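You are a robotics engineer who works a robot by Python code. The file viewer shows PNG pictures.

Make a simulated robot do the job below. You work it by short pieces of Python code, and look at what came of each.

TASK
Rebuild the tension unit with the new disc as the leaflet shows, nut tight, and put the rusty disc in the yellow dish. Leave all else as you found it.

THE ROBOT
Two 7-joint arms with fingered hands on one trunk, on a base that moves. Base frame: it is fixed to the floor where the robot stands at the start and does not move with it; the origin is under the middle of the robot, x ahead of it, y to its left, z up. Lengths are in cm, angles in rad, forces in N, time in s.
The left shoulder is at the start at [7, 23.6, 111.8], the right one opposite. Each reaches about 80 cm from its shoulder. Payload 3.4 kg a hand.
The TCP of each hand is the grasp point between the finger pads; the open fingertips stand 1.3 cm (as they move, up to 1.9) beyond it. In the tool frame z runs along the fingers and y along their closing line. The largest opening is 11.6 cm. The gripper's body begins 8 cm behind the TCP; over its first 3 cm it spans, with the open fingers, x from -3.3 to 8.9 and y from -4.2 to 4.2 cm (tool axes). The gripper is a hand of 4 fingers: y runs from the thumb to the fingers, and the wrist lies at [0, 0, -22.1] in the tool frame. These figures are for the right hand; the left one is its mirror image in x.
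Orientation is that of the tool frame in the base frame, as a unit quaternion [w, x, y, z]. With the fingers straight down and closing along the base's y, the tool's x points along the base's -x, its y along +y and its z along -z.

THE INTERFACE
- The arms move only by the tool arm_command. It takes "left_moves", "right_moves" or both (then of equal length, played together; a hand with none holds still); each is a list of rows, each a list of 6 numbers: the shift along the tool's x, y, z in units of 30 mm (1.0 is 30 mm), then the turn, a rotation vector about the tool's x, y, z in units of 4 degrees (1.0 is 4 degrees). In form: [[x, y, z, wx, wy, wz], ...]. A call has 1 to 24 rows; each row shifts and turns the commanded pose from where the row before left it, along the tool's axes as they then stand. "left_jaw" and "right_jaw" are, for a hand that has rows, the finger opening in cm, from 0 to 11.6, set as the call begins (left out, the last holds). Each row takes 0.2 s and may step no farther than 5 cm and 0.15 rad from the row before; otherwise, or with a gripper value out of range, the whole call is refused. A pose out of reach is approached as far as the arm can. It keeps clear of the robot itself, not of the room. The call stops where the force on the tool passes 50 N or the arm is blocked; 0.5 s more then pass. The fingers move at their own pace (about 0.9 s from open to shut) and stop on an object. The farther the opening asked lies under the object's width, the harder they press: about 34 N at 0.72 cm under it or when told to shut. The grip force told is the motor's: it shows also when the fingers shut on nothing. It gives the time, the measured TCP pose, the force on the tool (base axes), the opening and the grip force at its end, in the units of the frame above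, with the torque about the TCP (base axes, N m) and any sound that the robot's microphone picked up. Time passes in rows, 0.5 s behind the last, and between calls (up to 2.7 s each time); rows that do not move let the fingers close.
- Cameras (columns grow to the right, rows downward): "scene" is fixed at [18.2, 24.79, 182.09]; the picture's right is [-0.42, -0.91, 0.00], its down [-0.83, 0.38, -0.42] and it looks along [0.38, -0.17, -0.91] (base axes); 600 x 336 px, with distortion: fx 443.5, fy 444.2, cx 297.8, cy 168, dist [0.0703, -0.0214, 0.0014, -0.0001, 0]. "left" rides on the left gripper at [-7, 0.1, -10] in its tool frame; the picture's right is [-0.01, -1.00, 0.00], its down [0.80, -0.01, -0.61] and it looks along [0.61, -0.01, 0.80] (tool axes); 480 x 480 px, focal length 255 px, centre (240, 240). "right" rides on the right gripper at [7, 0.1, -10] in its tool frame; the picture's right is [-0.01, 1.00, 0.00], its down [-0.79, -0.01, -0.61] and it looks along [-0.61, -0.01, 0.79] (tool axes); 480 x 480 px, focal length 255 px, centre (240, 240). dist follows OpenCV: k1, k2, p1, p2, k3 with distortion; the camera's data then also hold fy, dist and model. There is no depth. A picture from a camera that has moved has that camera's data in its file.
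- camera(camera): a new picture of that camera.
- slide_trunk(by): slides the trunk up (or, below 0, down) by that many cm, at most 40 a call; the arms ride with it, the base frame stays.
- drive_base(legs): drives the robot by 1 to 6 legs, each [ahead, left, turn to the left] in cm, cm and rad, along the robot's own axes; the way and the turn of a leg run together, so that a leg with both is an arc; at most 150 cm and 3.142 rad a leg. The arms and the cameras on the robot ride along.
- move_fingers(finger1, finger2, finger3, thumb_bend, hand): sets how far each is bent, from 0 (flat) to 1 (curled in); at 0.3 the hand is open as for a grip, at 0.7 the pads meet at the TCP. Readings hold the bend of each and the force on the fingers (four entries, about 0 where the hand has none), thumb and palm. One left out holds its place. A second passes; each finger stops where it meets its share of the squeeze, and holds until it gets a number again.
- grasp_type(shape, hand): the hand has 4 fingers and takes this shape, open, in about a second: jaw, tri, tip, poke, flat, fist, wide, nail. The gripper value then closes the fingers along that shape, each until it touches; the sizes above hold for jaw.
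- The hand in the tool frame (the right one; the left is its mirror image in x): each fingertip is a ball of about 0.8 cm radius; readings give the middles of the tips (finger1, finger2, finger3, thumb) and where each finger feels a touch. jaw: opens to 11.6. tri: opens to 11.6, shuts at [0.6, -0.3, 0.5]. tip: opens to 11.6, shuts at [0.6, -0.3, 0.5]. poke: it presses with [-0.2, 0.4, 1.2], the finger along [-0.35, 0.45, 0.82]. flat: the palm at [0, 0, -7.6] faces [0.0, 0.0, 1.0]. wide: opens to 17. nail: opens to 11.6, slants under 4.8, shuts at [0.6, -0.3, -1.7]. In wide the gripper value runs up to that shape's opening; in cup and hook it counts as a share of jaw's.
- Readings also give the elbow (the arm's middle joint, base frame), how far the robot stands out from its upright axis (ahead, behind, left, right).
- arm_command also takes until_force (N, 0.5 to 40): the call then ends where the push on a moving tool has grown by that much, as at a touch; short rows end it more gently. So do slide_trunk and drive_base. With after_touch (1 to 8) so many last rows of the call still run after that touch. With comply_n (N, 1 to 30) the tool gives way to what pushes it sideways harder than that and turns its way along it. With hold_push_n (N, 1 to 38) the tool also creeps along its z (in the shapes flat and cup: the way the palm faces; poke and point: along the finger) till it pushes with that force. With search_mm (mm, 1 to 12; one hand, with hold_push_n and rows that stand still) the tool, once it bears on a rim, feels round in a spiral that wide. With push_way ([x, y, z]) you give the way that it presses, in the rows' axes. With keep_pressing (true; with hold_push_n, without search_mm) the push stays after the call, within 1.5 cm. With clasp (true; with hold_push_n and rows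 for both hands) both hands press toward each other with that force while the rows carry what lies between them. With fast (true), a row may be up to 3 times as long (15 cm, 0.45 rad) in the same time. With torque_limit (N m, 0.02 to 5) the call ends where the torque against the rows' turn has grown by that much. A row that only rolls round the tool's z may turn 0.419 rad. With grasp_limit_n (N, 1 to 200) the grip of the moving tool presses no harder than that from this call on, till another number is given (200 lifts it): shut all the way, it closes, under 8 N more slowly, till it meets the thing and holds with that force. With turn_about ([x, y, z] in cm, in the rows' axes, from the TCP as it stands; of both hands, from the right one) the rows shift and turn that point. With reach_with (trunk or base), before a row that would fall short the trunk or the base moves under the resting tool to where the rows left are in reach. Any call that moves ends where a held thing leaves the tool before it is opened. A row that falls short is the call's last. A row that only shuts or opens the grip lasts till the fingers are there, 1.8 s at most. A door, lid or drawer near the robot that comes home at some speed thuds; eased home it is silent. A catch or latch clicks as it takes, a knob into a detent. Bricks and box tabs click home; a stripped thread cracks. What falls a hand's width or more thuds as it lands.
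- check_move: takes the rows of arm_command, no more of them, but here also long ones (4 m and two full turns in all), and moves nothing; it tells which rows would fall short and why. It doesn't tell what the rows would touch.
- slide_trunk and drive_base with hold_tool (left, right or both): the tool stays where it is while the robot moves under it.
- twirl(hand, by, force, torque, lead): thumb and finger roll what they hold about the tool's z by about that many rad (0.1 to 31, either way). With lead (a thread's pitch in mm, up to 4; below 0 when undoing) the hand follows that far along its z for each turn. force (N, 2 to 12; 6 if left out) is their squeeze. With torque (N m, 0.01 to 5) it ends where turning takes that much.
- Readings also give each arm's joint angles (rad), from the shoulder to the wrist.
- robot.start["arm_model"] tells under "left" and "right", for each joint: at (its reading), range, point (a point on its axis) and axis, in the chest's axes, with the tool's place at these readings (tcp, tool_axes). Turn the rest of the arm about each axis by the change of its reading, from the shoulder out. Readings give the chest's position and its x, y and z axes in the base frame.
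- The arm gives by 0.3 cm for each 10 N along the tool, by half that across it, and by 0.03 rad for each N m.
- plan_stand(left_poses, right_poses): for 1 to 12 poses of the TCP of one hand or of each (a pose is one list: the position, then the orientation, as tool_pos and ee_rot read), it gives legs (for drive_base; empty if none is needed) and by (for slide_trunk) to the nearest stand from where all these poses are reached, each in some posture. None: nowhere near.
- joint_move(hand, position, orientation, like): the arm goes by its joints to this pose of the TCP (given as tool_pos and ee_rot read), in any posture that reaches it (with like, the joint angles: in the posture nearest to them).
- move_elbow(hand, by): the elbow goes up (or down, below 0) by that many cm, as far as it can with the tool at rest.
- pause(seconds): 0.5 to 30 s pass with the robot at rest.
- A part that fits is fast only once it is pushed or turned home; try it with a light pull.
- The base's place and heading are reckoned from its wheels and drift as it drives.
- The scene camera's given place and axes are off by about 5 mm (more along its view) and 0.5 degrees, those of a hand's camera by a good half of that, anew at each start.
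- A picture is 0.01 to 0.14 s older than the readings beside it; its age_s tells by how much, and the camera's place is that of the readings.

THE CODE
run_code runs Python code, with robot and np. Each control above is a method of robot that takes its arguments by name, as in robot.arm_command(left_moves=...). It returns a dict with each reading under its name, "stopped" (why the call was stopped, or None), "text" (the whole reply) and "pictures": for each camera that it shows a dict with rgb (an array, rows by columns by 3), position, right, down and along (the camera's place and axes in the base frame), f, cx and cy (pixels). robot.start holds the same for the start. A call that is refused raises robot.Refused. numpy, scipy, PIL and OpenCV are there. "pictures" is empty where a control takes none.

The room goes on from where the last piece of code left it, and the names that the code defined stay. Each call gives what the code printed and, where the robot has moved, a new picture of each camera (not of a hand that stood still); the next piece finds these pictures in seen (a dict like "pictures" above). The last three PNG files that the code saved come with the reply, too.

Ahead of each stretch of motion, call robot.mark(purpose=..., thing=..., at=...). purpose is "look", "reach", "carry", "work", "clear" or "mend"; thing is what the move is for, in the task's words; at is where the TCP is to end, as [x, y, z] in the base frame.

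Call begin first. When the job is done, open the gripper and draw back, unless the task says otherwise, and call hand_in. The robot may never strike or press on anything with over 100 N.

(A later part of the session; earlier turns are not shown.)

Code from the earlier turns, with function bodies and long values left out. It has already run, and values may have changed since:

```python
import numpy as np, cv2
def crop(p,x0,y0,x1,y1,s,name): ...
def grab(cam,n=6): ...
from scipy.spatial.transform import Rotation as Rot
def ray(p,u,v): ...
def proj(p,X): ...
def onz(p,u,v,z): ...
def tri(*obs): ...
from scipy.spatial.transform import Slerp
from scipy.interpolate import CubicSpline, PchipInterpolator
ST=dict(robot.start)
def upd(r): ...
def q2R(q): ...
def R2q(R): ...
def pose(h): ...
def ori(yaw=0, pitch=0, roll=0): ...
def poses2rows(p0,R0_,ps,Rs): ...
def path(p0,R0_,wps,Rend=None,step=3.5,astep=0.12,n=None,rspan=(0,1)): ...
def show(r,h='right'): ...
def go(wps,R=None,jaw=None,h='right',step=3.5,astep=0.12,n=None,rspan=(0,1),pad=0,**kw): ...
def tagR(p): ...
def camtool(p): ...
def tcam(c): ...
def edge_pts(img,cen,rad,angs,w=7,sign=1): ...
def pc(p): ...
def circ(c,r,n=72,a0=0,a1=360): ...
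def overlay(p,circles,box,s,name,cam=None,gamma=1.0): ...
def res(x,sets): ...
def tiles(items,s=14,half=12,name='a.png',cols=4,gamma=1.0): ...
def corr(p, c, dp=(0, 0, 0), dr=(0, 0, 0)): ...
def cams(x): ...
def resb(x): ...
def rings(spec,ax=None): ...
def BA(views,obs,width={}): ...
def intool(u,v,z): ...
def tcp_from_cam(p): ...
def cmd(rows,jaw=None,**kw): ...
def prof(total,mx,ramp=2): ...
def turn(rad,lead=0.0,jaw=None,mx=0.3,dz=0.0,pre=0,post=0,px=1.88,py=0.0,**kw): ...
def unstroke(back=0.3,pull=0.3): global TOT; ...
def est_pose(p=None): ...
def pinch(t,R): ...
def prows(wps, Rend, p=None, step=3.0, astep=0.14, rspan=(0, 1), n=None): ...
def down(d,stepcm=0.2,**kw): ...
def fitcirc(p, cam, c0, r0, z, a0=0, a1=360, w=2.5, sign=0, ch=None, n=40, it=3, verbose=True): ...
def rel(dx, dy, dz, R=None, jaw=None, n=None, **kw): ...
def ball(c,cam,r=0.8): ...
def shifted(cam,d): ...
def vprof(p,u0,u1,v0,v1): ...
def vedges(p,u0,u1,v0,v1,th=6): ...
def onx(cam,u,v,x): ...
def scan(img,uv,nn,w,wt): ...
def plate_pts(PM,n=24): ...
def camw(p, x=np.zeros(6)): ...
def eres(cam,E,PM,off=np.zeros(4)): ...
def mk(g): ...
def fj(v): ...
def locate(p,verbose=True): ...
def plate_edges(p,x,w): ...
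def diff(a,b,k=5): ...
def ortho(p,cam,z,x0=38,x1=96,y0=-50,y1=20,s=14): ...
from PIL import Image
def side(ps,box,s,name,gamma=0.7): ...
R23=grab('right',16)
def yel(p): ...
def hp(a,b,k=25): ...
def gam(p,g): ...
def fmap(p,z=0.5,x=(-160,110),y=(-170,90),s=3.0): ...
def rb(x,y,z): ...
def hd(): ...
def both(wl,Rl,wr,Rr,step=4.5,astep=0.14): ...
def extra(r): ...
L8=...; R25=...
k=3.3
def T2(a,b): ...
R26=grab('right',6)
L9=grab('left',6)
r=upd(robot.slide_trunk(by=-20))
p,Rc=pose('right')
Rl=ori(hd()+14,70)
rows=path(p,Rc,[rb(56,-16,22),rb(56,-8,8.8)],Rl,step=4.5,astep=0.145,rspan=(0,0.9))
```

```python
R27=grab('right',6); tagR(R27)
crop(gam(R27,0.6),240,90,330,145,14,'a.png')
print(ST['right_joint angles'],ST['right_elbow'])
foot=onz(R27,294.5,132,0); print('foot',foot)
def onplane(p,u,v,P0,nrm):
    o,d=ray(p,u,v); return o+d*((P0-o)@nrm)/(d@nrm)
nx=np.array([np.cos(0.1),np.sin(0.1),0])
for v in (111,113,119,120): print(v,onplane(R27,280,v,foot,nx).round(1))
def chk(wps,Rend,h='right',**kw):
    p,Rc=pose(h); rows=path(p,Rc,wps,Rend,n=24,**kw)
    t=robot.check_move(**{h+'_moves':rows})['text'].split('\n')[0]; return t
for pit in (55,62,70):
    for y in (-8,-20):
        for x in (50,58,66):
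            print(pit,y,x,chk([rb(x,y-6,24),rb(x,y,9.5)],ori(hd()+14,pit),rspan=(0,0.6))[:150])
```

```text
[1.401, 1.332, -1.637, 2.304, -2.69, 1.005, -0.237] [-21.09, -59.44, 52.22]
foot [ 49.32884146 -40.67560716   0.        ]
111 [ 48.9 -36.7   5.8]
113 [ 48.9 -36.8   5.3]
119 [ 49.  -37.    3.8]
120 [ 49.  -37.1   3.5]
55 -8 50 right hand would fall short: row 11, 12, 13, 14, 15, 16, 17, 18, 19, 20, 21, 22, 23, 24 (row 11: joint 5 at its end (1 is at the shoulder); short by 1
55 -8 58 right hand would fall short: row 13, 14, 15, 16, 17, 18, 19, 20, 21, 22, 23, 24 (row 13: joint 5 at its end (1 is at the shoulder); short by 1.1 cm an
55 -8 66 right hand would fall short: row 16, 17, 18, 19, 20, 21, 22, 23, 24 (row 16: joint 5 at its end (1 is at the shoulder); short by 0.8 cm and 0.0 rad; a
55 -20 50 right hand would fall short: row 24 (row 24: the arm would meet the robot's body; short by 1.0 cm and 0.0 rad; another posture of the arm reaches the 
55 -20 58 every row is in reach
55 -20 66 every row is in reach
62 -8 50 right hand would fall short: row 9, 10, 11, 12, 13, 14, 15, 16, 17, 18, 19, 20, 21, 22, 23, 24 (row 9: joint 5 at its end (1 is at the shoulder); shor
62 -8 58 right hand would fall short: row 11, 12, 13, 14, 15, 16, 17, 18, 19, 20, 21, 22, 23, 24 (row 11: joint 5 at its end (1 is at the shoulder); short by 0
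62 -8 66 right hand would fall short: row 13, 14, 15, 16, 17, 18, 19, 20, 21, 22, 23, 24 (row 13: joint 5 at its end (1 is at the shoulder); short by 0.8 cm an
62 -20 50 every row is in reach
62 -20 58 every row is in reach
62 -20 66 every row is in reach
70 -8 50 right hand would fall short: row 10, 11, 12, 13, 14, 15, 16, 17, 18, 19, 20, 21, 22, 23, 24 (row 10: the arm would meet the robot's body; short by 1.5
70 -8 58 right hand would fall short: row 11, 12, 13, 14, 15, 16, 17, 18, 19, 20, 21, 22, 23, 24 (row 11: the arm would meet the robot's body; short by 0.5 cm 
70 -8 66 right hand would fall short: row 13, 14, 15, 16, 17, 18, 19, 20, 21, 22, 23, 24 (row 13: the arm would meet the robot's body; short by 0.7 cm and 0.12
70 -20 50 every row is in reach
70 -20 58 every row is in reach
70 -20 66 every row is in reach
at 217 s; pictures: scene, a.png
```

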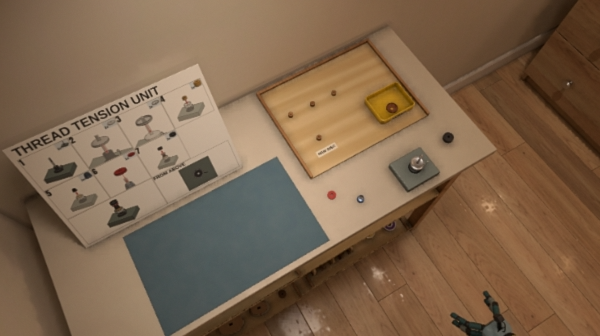

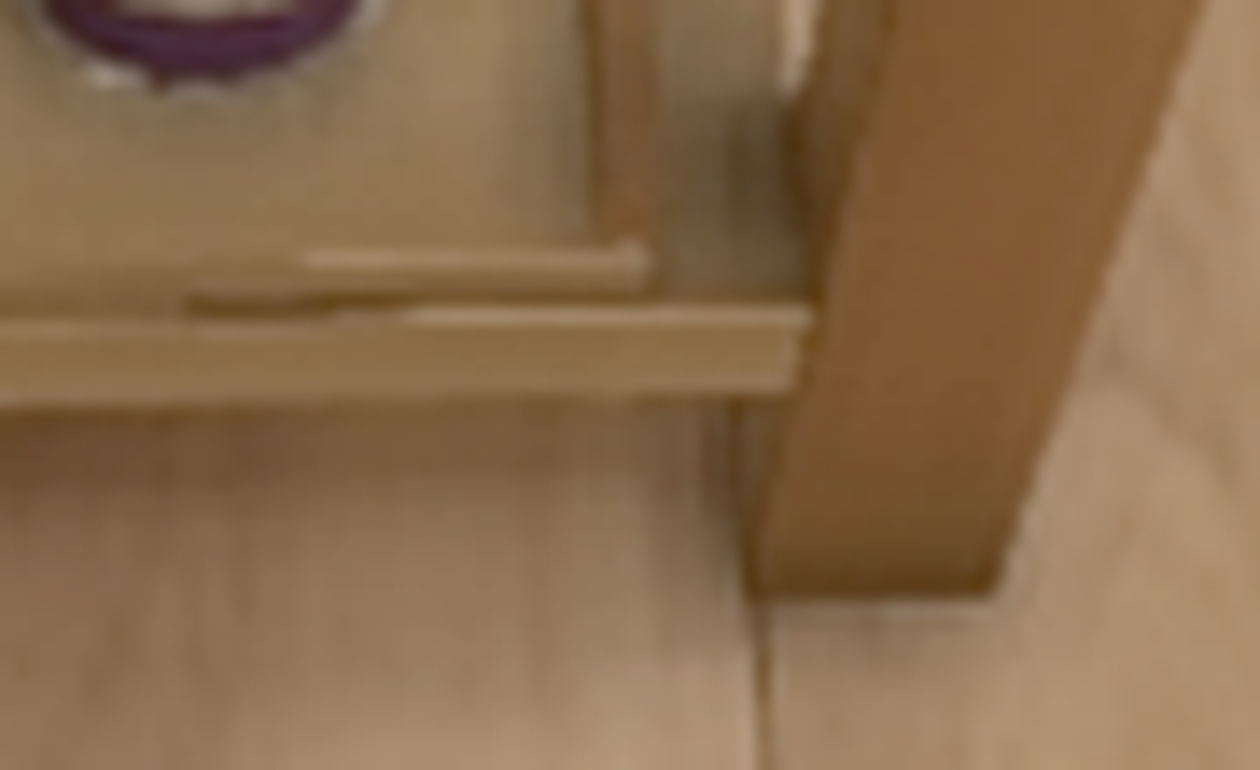

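```python
p,Rc=pose('right'); Rl=ori(hd()+22,68)
rows=path(p,Rc,[rb(55,-25,23),rb(54,-20,9.3)],Rl,step=4.5,astep=0.148,rspan=(0,0.85))
print(len(rows))
# fewer, even rows
def path2(p,Rc,wps,Rend,n,nr):
    pts=np.array([p]+[np.array(w,float) for w in wps]); d=np.r_[0,np.cumsum(np.maximum(np.linalg.norm(np.diff(pts,axis=0),axis=1),1e-6))]
    f=PchipInterpolator(d/d[-1],pts,axis=0); t=np.arange(1,n+1)/n; s=0.4*t+0.6*(0.5-0.5*np.cos(np.pi*t))
    Rs=Slerp([0,1],Rot.concatenate([Rc,Rend]))(np.clip(np.arange(1,n+1)/nr,0,1))
    return poses2rows(p,Rc,f(s),[Rs[i] for i in range(n)])
rows=path2(p,Rc,[rb(55,-25,24),rb(54,-20,9.3)],Rl,24,21)
a=np.array(rows); print(np.linalg.norm(a[:,:3],axis=1).max()*3,np.radians(np.linalg.norm(a[:,3:],axis=1).max()*4))
t=robot.check_move(right_moves=rows)['text']; print(t)
if 'short' not in t:
    r=cmd(rows); print(ST['right_elbow'],ST['right_joint angles'])
    R28=grab('right',12); tagR(R28); print(R28['position'])
    A=dict(R28); A['rgb']=R28['rgb'][::-1,::-1].copy()
    crop(gam(A,0.6),0,0,480,480,3,'a.png')
```

```text
31
1.4150009303088251 0.1410390290609172
every row is in reach
right fingertips at the last pose, as now bent (base frame): [[10.4, -21.2, 7.3], [11.7, -20.5, 10.8], [17.6, -32.0, 10.8], [16.4, -32.7, 7.4]]
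t 222.7 stopped None pos [13.54, -26.99, 9.29] q [0.543, -0.195, 0.806, 0.133] F [0.4, -0.8, 0.1] T [0.01, -0.01, -0.01] w 11.18 gf 0.1 ff [0.0, 0.0, 0.0, 0.0, 0.1, 0.1]
    ["right joints allow a turn about the tool's z of: [1.571, -4.712]"]
[-30.38, -47.87, 29.26] [-0.075, 0.545, -0.429, 1.541, -2.461, 0.07, 1.365]
[  2.97 -32.35   6.57]
at 223 s; pictures: scene, right, a.png
```

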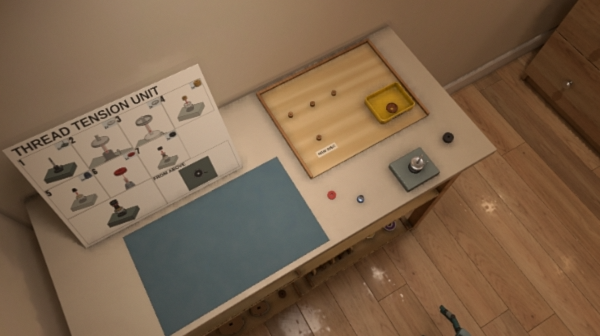

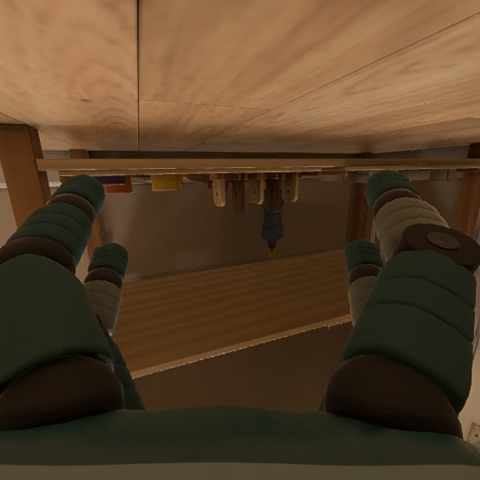

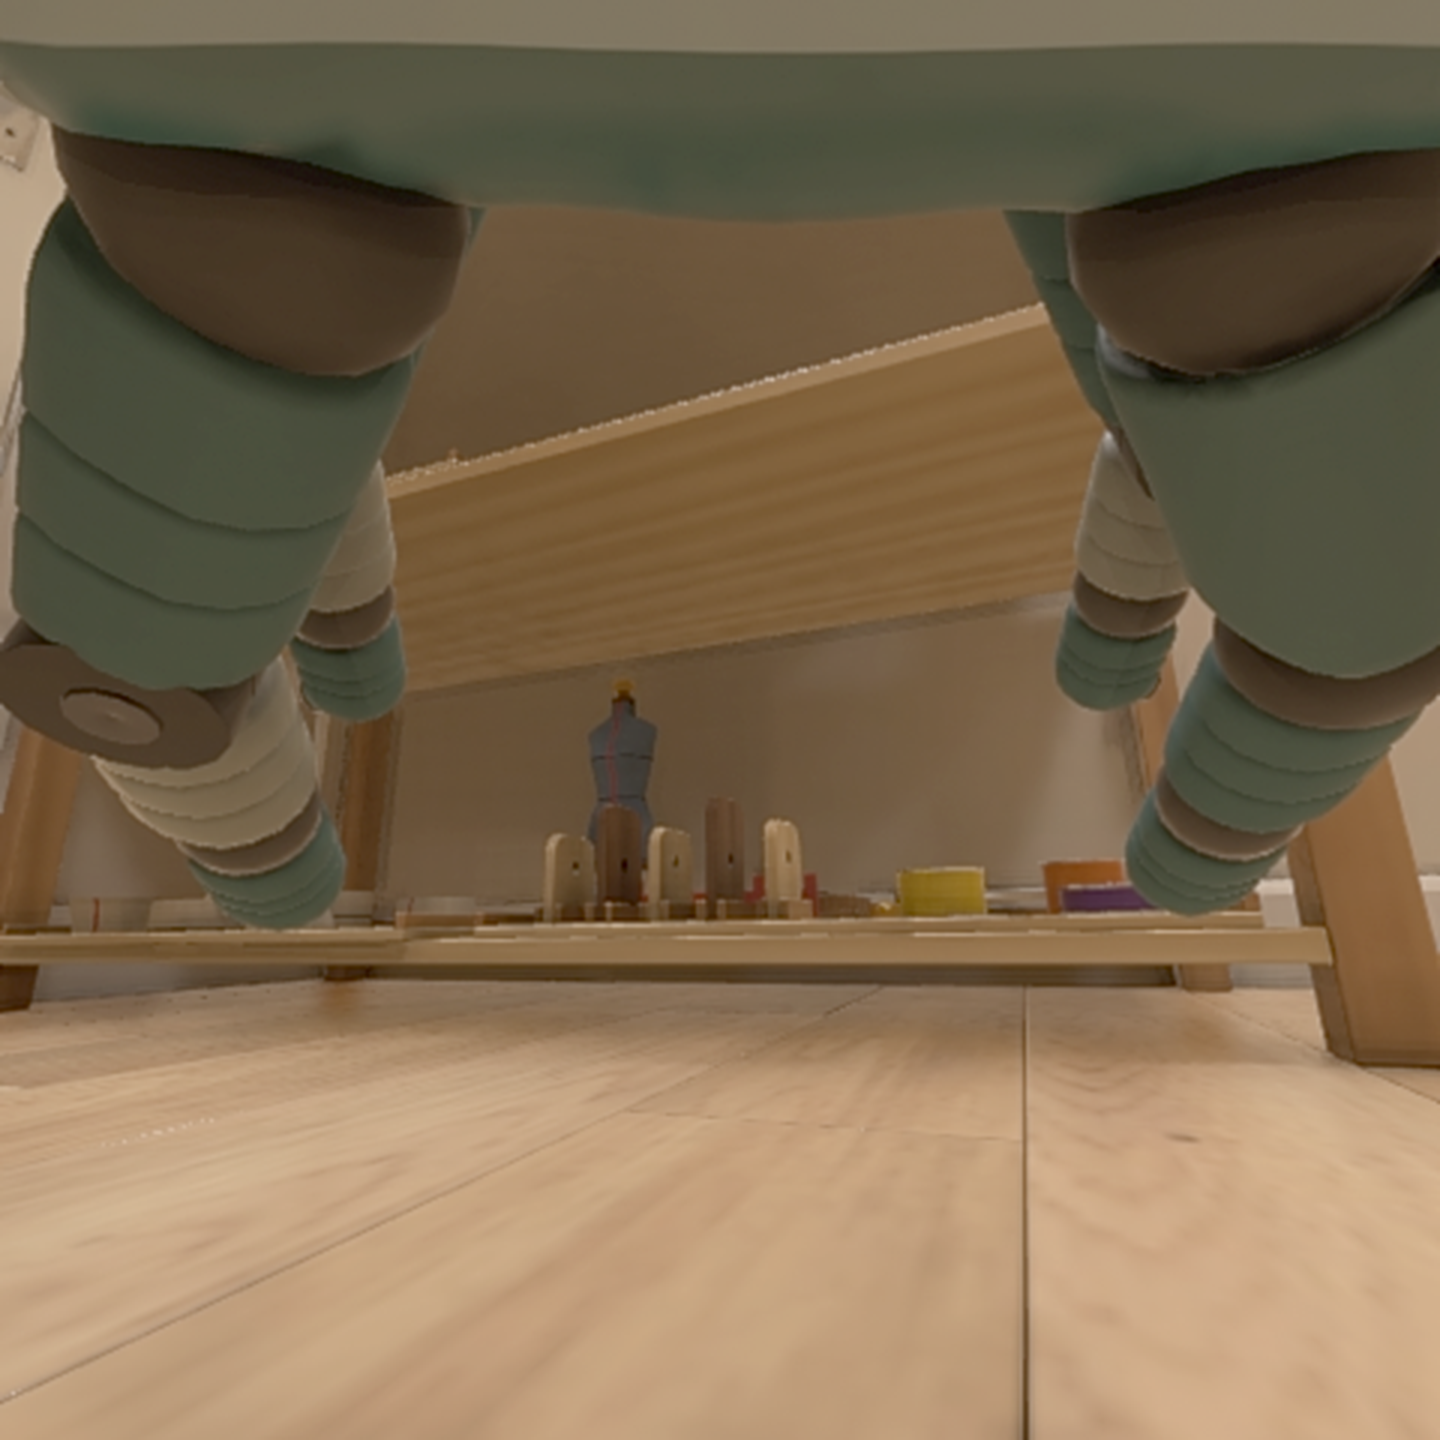

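```python
def strip(p,v0,v1,s=7,name='a.png',g=0.55,flip=True):
    im=p['rgb'][::-1,::-1] if flip else p['rgb']
    im=(255*(im/255.)**g).astype(np.uint8)[v0:v1]
    Image.fromarray(np.vstack([cv2.resize(np.ascontiguousarray(im[:,a:a+180]),None,fx=s,fy=s,interpolation=cv2.INTER_CUBIC) for a in (0,150,300)])).save(name)
R28=grab('right',24); tagR(R28); strip(R28,305,360,9)
```

```text
at 223 s; pictures: a.png
```

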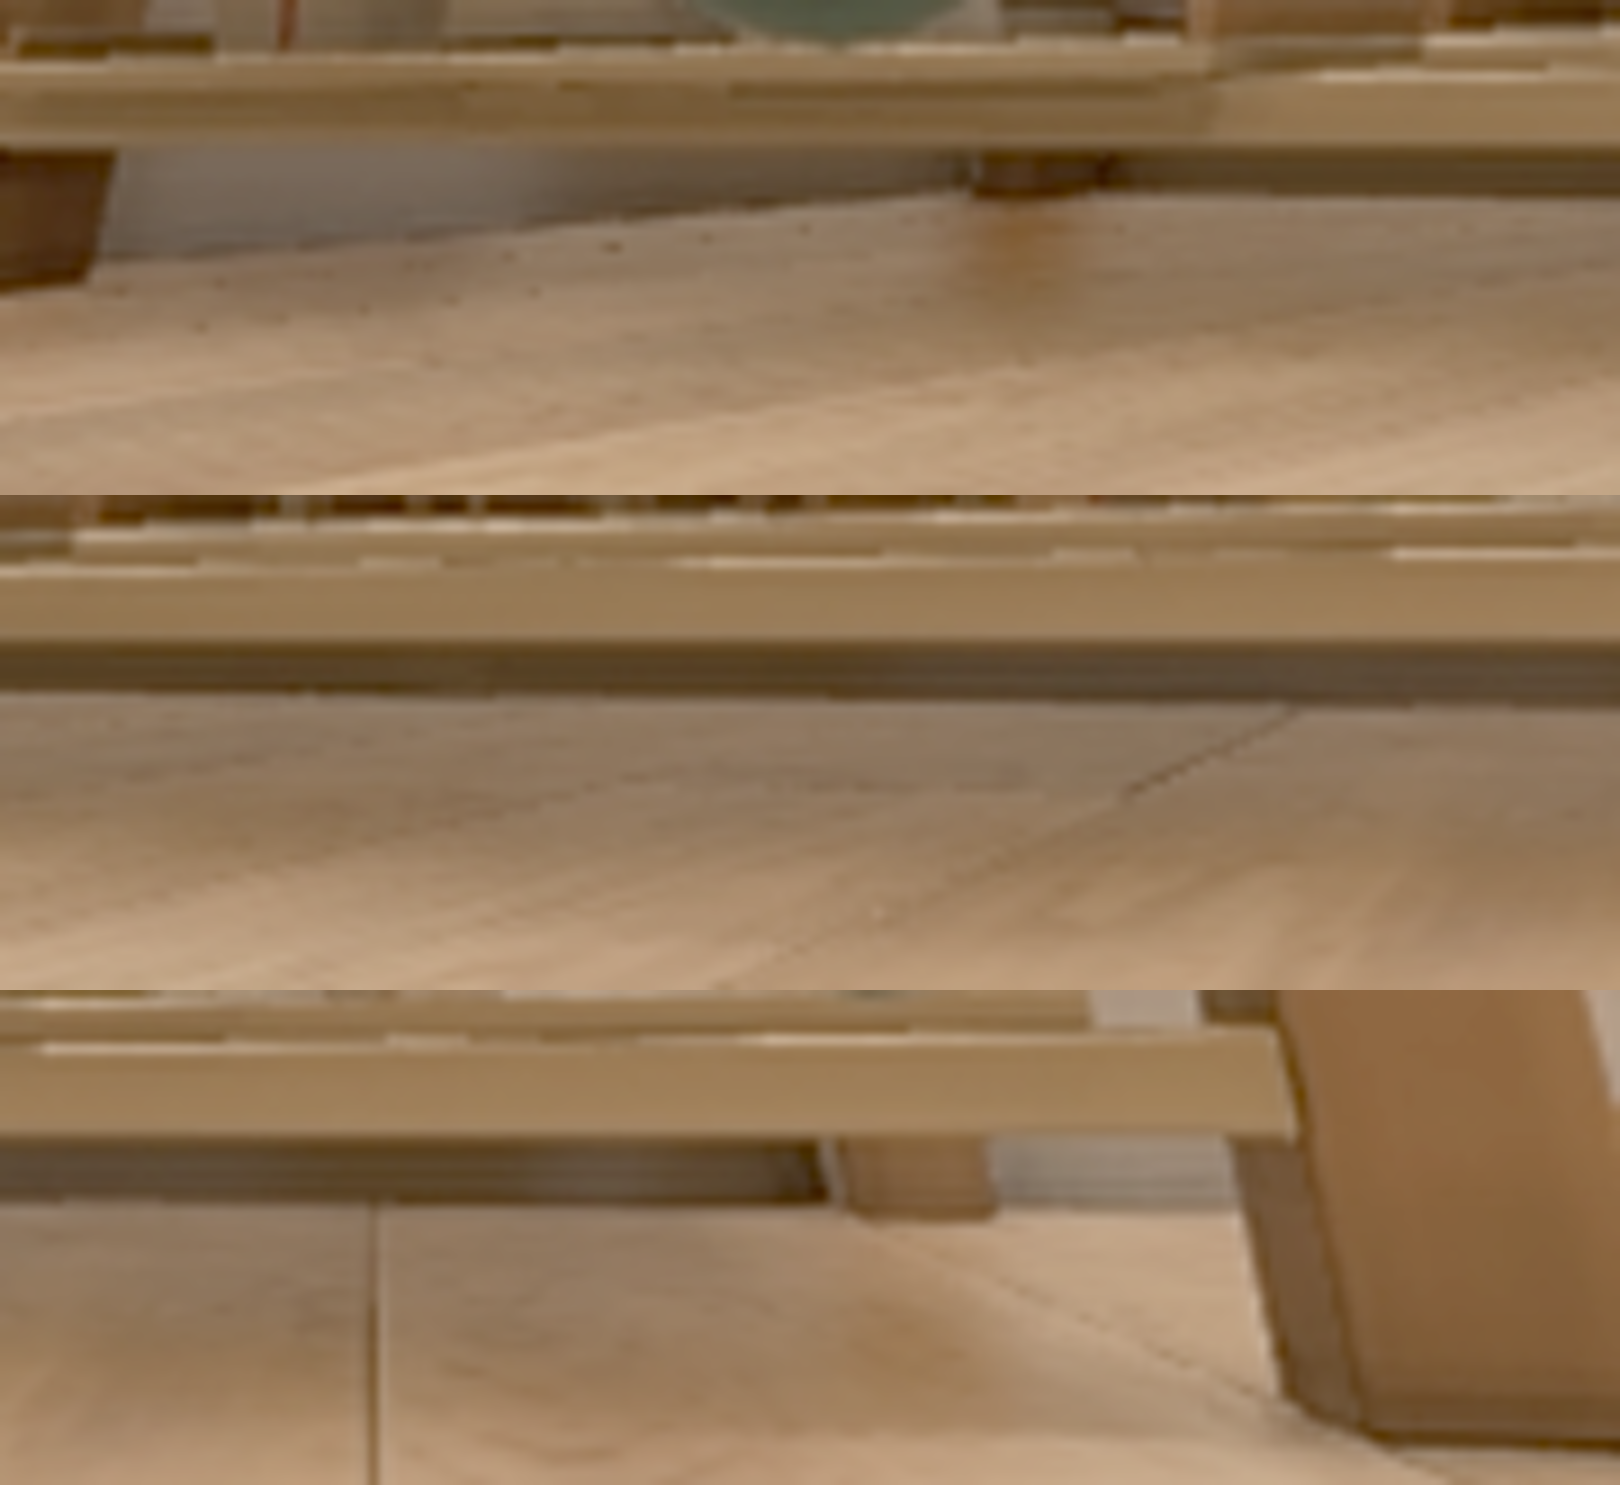

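```python
robot.mark(purpose='mend',thing='lost brass spacer: scan the floor',at=[-47,-69,9.3])
r=upd(robot.drive_base(legs=[[0,0,-1.40]])); show(r); print(extra(r))
R29=grab('right',20); tagR(R29); print(R29['position'],R29['along'])
A=dict(R29); A['rgb']=R29['rgb'][::-1,::-1].copy()
crop(gam(A,0.6),0,60,480,480,3,'a.png'); strip(R29,300,360,9,'b.png')
```

```text
t 226.4 stopped None pos [-46.7, -68.94, 9.2] q [0.502, 0.367, 0.743, -0.247] F [-0.6, 0.6, 0.4] T [-0.03, -0.01, -0.01] w 11.18 gf 0.1 ff [0.1, 0.0, 0.1, 0.0, 0.0, 0.0]
['trunk travel left (down, up): [-4.1, 89.9]', 'robot x, y, heading: [-41.93, -12.15, -1.293]']
[-53.93 -59.55   6.44] [ 0.5844 -0.7673  0.264 ]
at 226 s; pictures: scene, right, left, a.png, b.png
```

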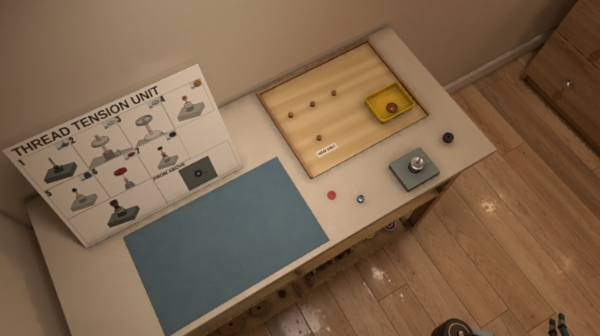

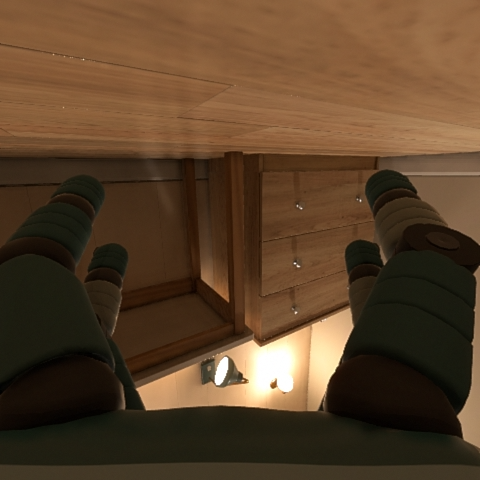

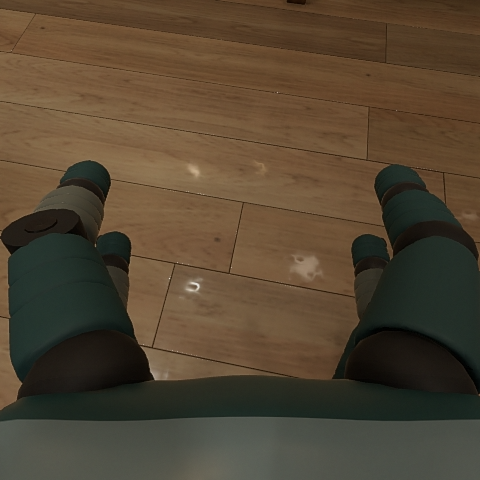

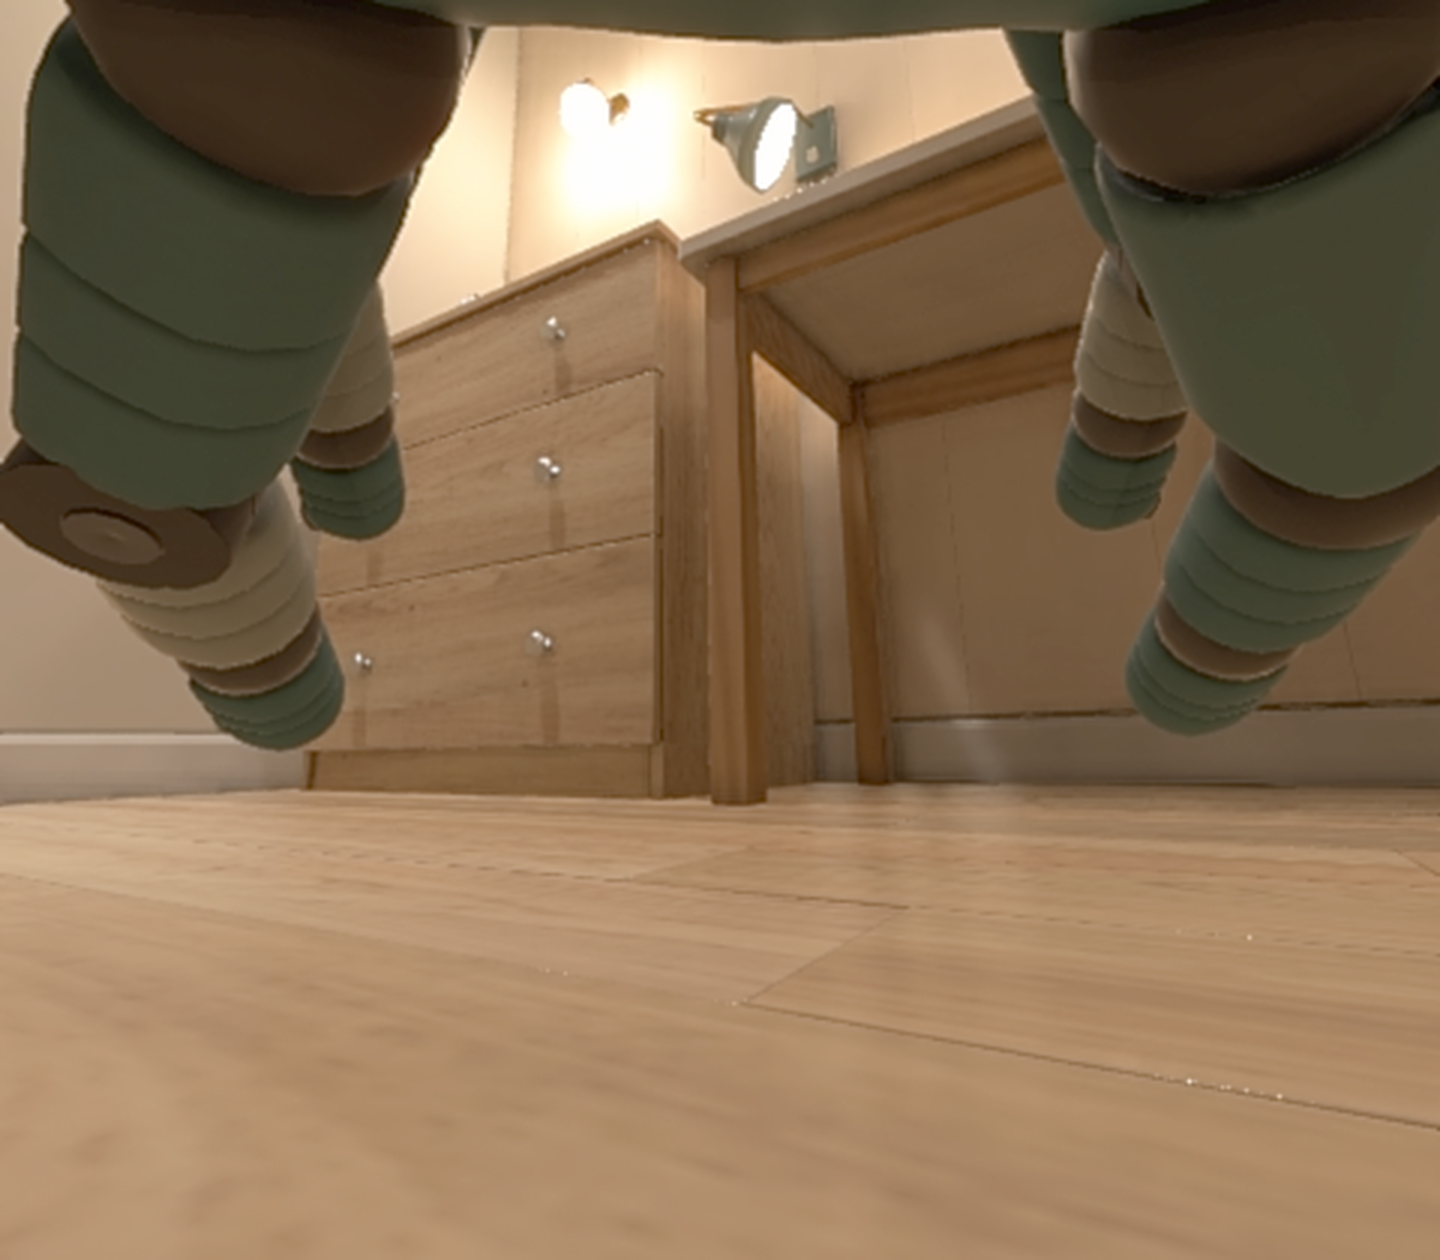

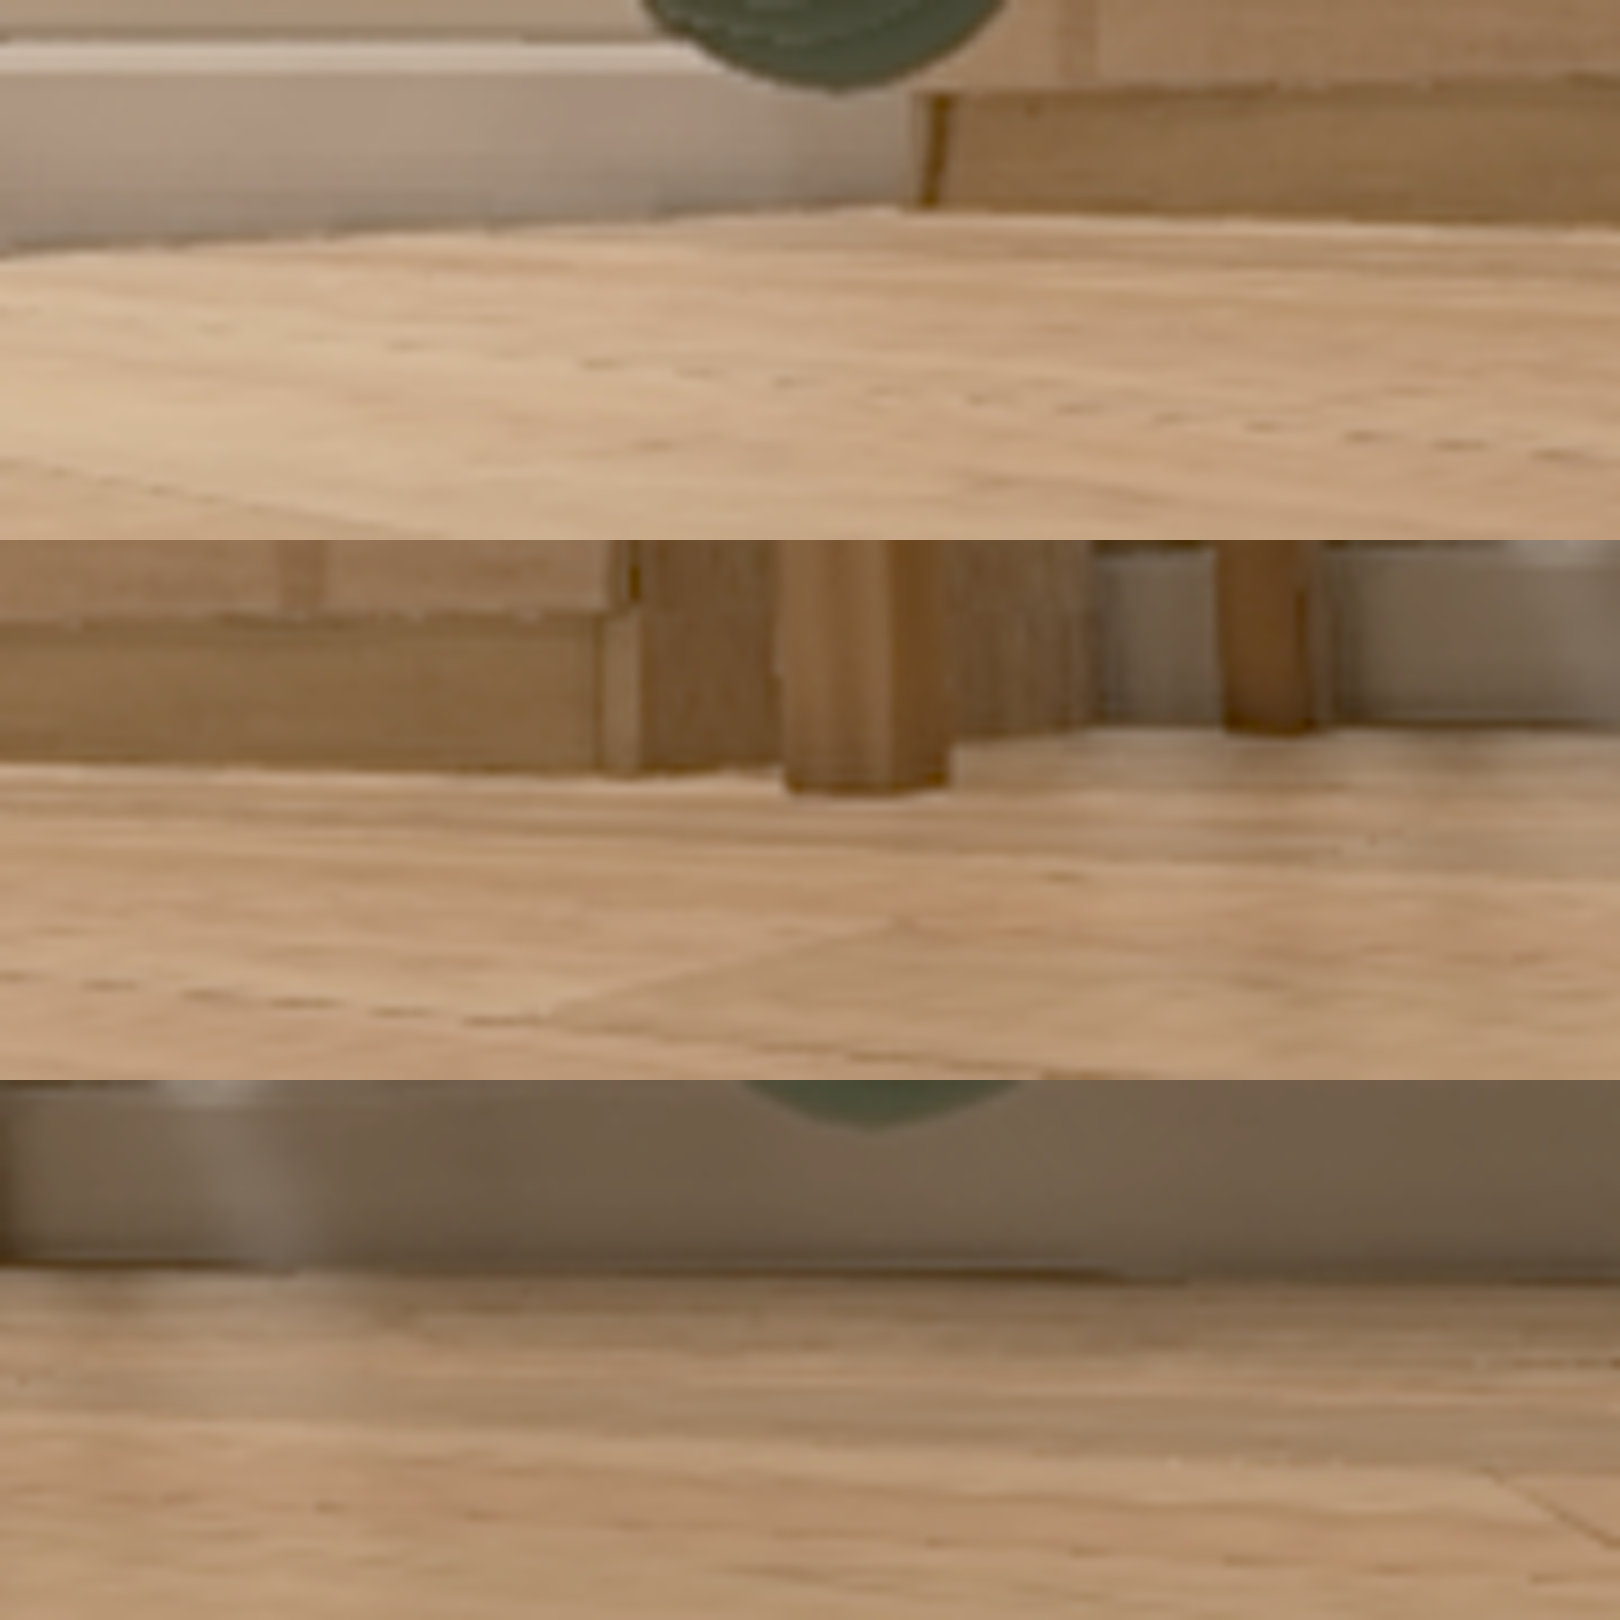

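```python
robot.mark(purpose='mend',thing='lost brass spacer: scan the floor',at=[-108,-38,9.3])
r=upd(robot.drive_base(legs=[[22,0,-1.40]])); show(r); print(extra(r))
R30=grab('right',20); tagR(R30); print(R30['position'],R30['along'])
A=dict(R30); A['rgb']=R30['rgb'][::-1,::-1].copy()
crop(gam(A,0.6),0,60,480,480,3,'a.png'); strip(R30,300,360,9,'b.png')
```

```text
t 230.2 stopped None pos [-106.53, -36.5, 9.24] q [0.23, 0.756, 0.34, -0.509] F [-0.5, 1.0, -0.4] T [-0.03, 0.0, -0.01] w 11.18 gf 0.2 ff [0.0, 0.0, 0.0, 0.0, 0.0, 0.0]
['trunk travel left (down, up): [-4.1, 89.9]', 'robot x, y, heading: [-49.14, -30.34, -2.679]']
[-98.6  -27.69   6.56] [-0.6437 -0.7187  0.2628]
at 230 s; pictures: scene, right, left, a.png, b.png
```

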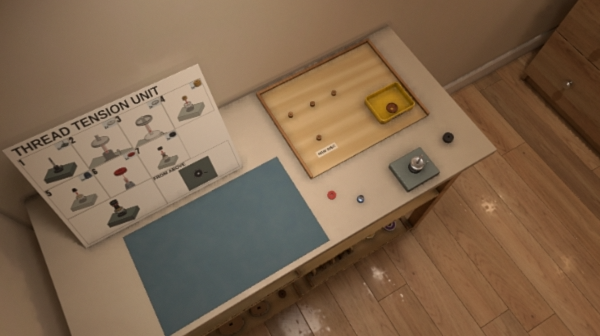

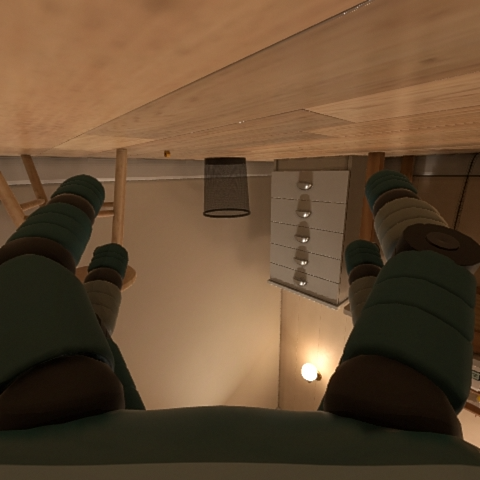

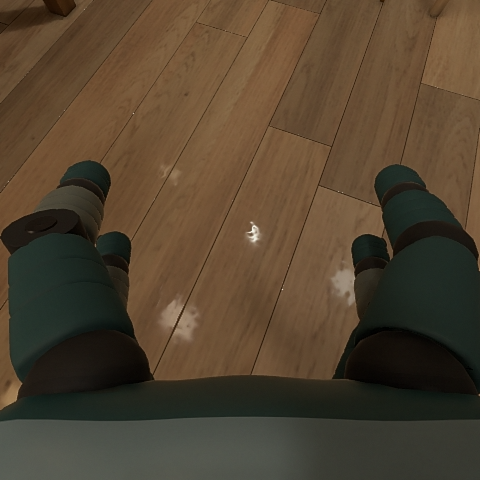

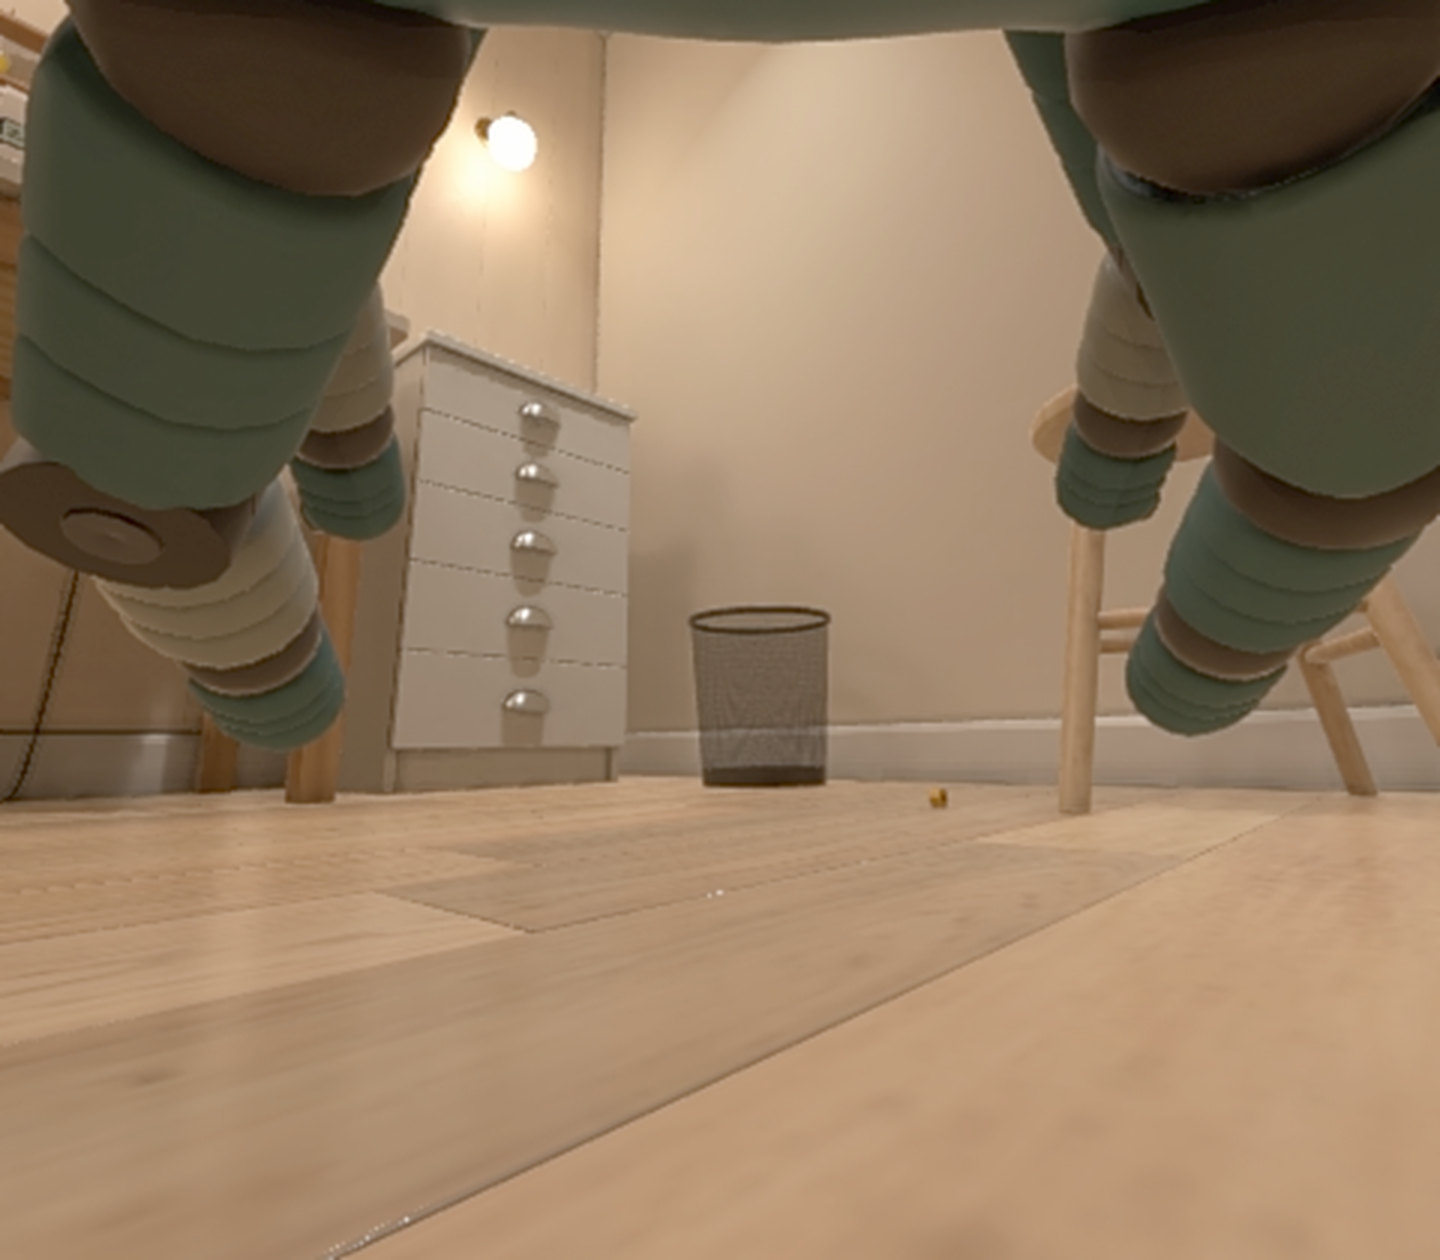

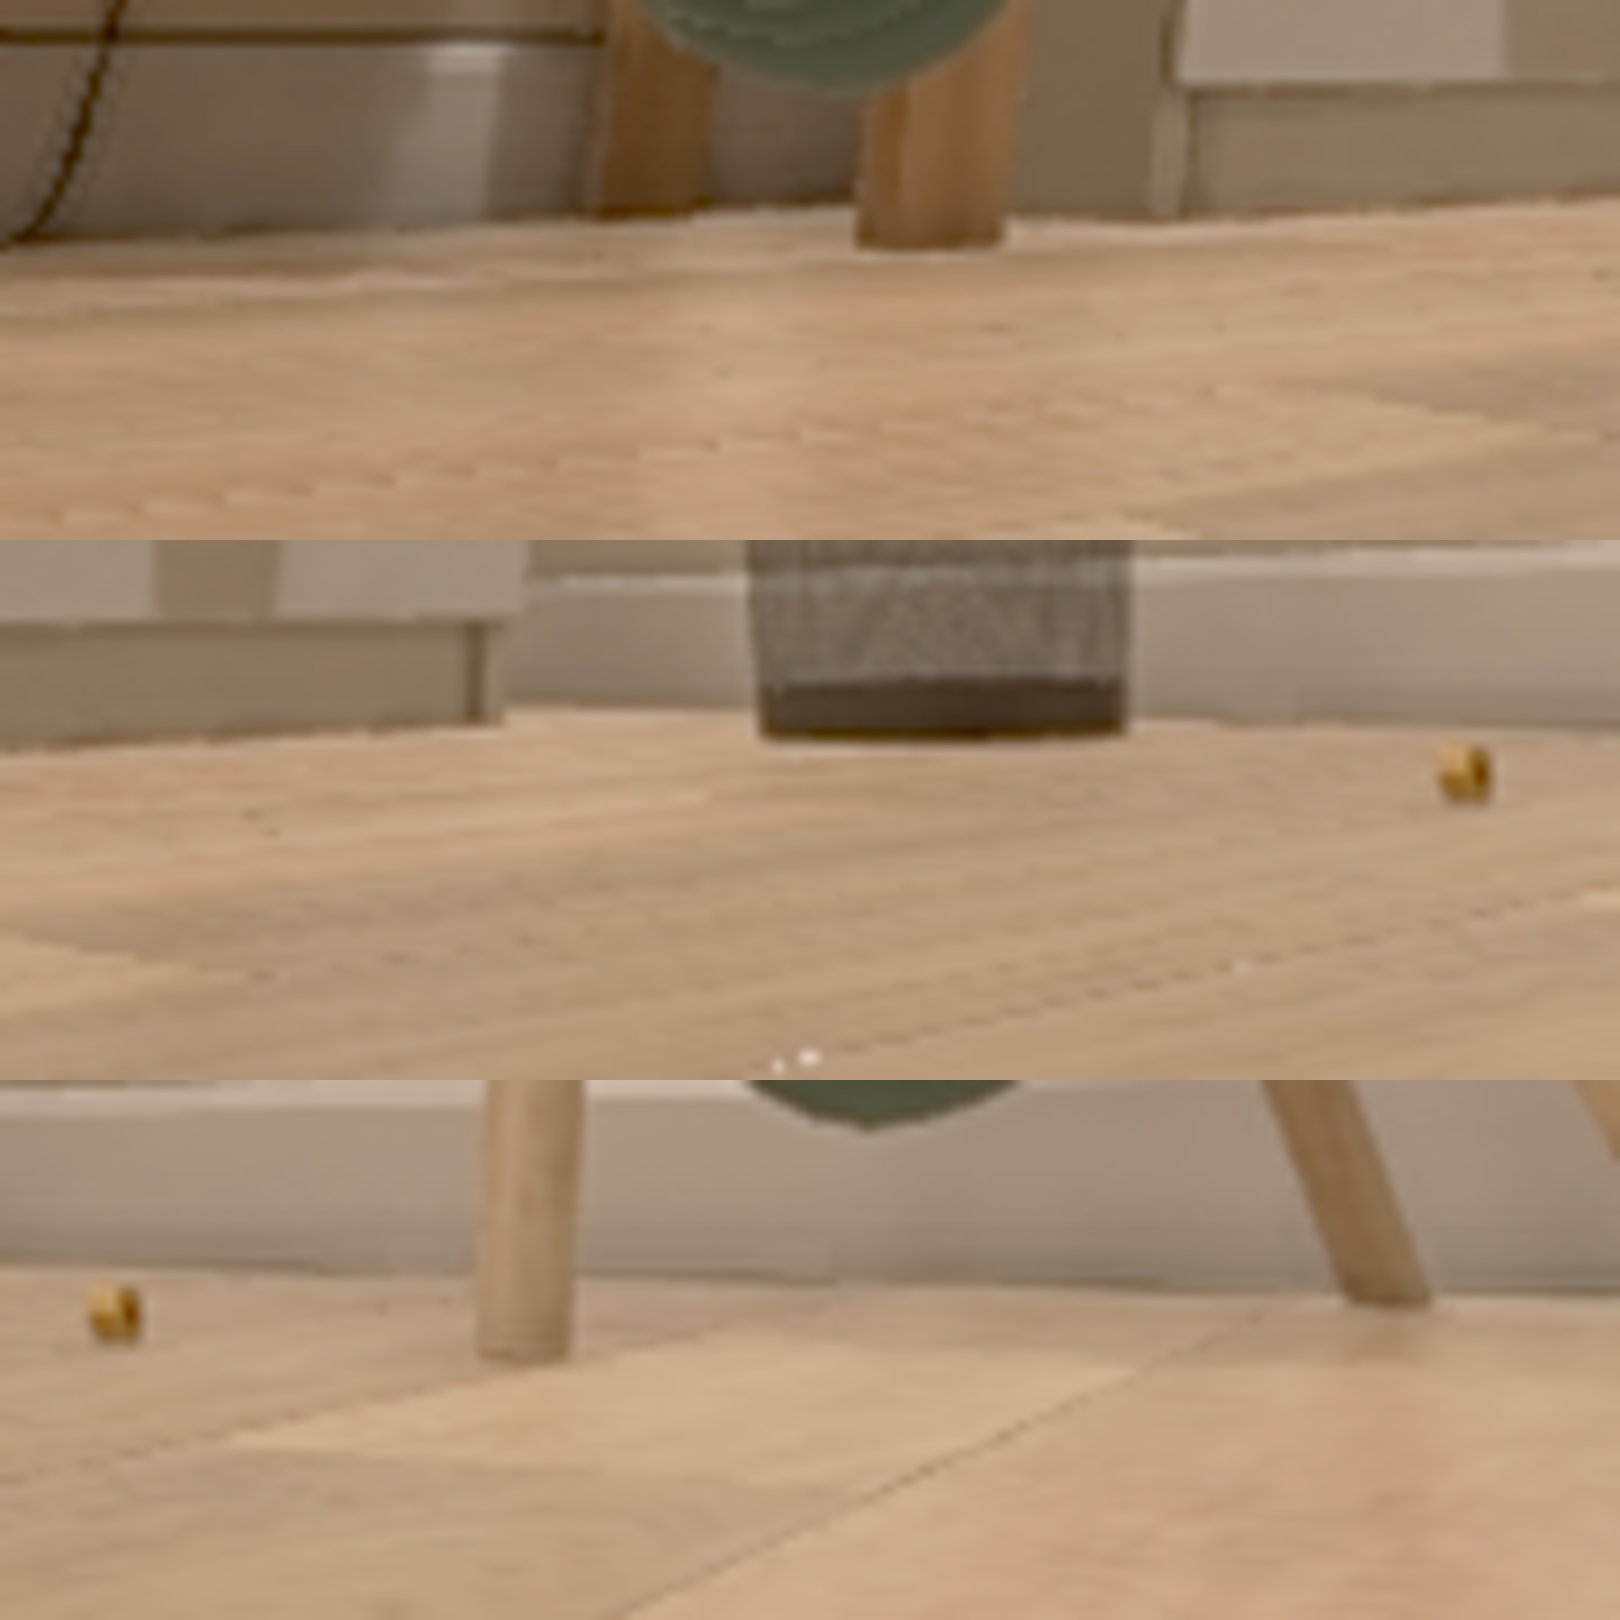

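```python
L10=grab('left',12)
crop(gam(L10,0.6),380,0,480,50,14,'a.png'); crop(gam(R30,0.6),152,143,182,165,40,'b.png')
def fl(u,v): return 479.5-u/3+0.0,479.5-(v/3+60)   # from the flipped 3x picture
print('spacer low cam',onz(R30,*fl(938,798),1.0),'left',onz(L10,437,8,1.0))
print(tri((R30,*fl(938,798)),(L10,437,8)))
for nm,(u,v) in dict(stool1=(1075,812),stool2=(1365,795),bin=(765,786),cabL=(395,792),cabR=(617,780),tleg=(310,802),wall=(1200,791)).items(): print(nm,onz(R30,*fl(u,v),0).round(0))
for nm,(u,v) in dict(s1=(1080,935),s2=(1252,872),s3=(1185,1003)).items(): print(nm,onz(R23,100+u/5.5,200+v/5.5,0).round(0))
print('tleg left cam',onz(L10,66,14,0))
```

```text
spacer low cam [-173.82250651  -76.73275351    1.        ] left [-175.6660243  -62.3391893    1.       ]
(array([-159.97,  -65.43,    4.98]), [3.45, 3.45])
stool1 [-178.  -64.    0.]
stool2 [-224.  -49.    0.]
bin [-196. -125.    0.]
cabL [-146. -160.    0.]
cabR [-195. -168.    0.]
tleg [-129. -144.    0.]
wall [-222.  -66.    0.]
s1 [-190.  -38.    0.]
s2 [-178.  -66.    0.]
s3 [-219.  -52.    0.]
tleg left cam [-1.30545961e+02 -1.47088844e+02 -7.10542736e-15]
at 230 s; pictures: a.png, b.png
```

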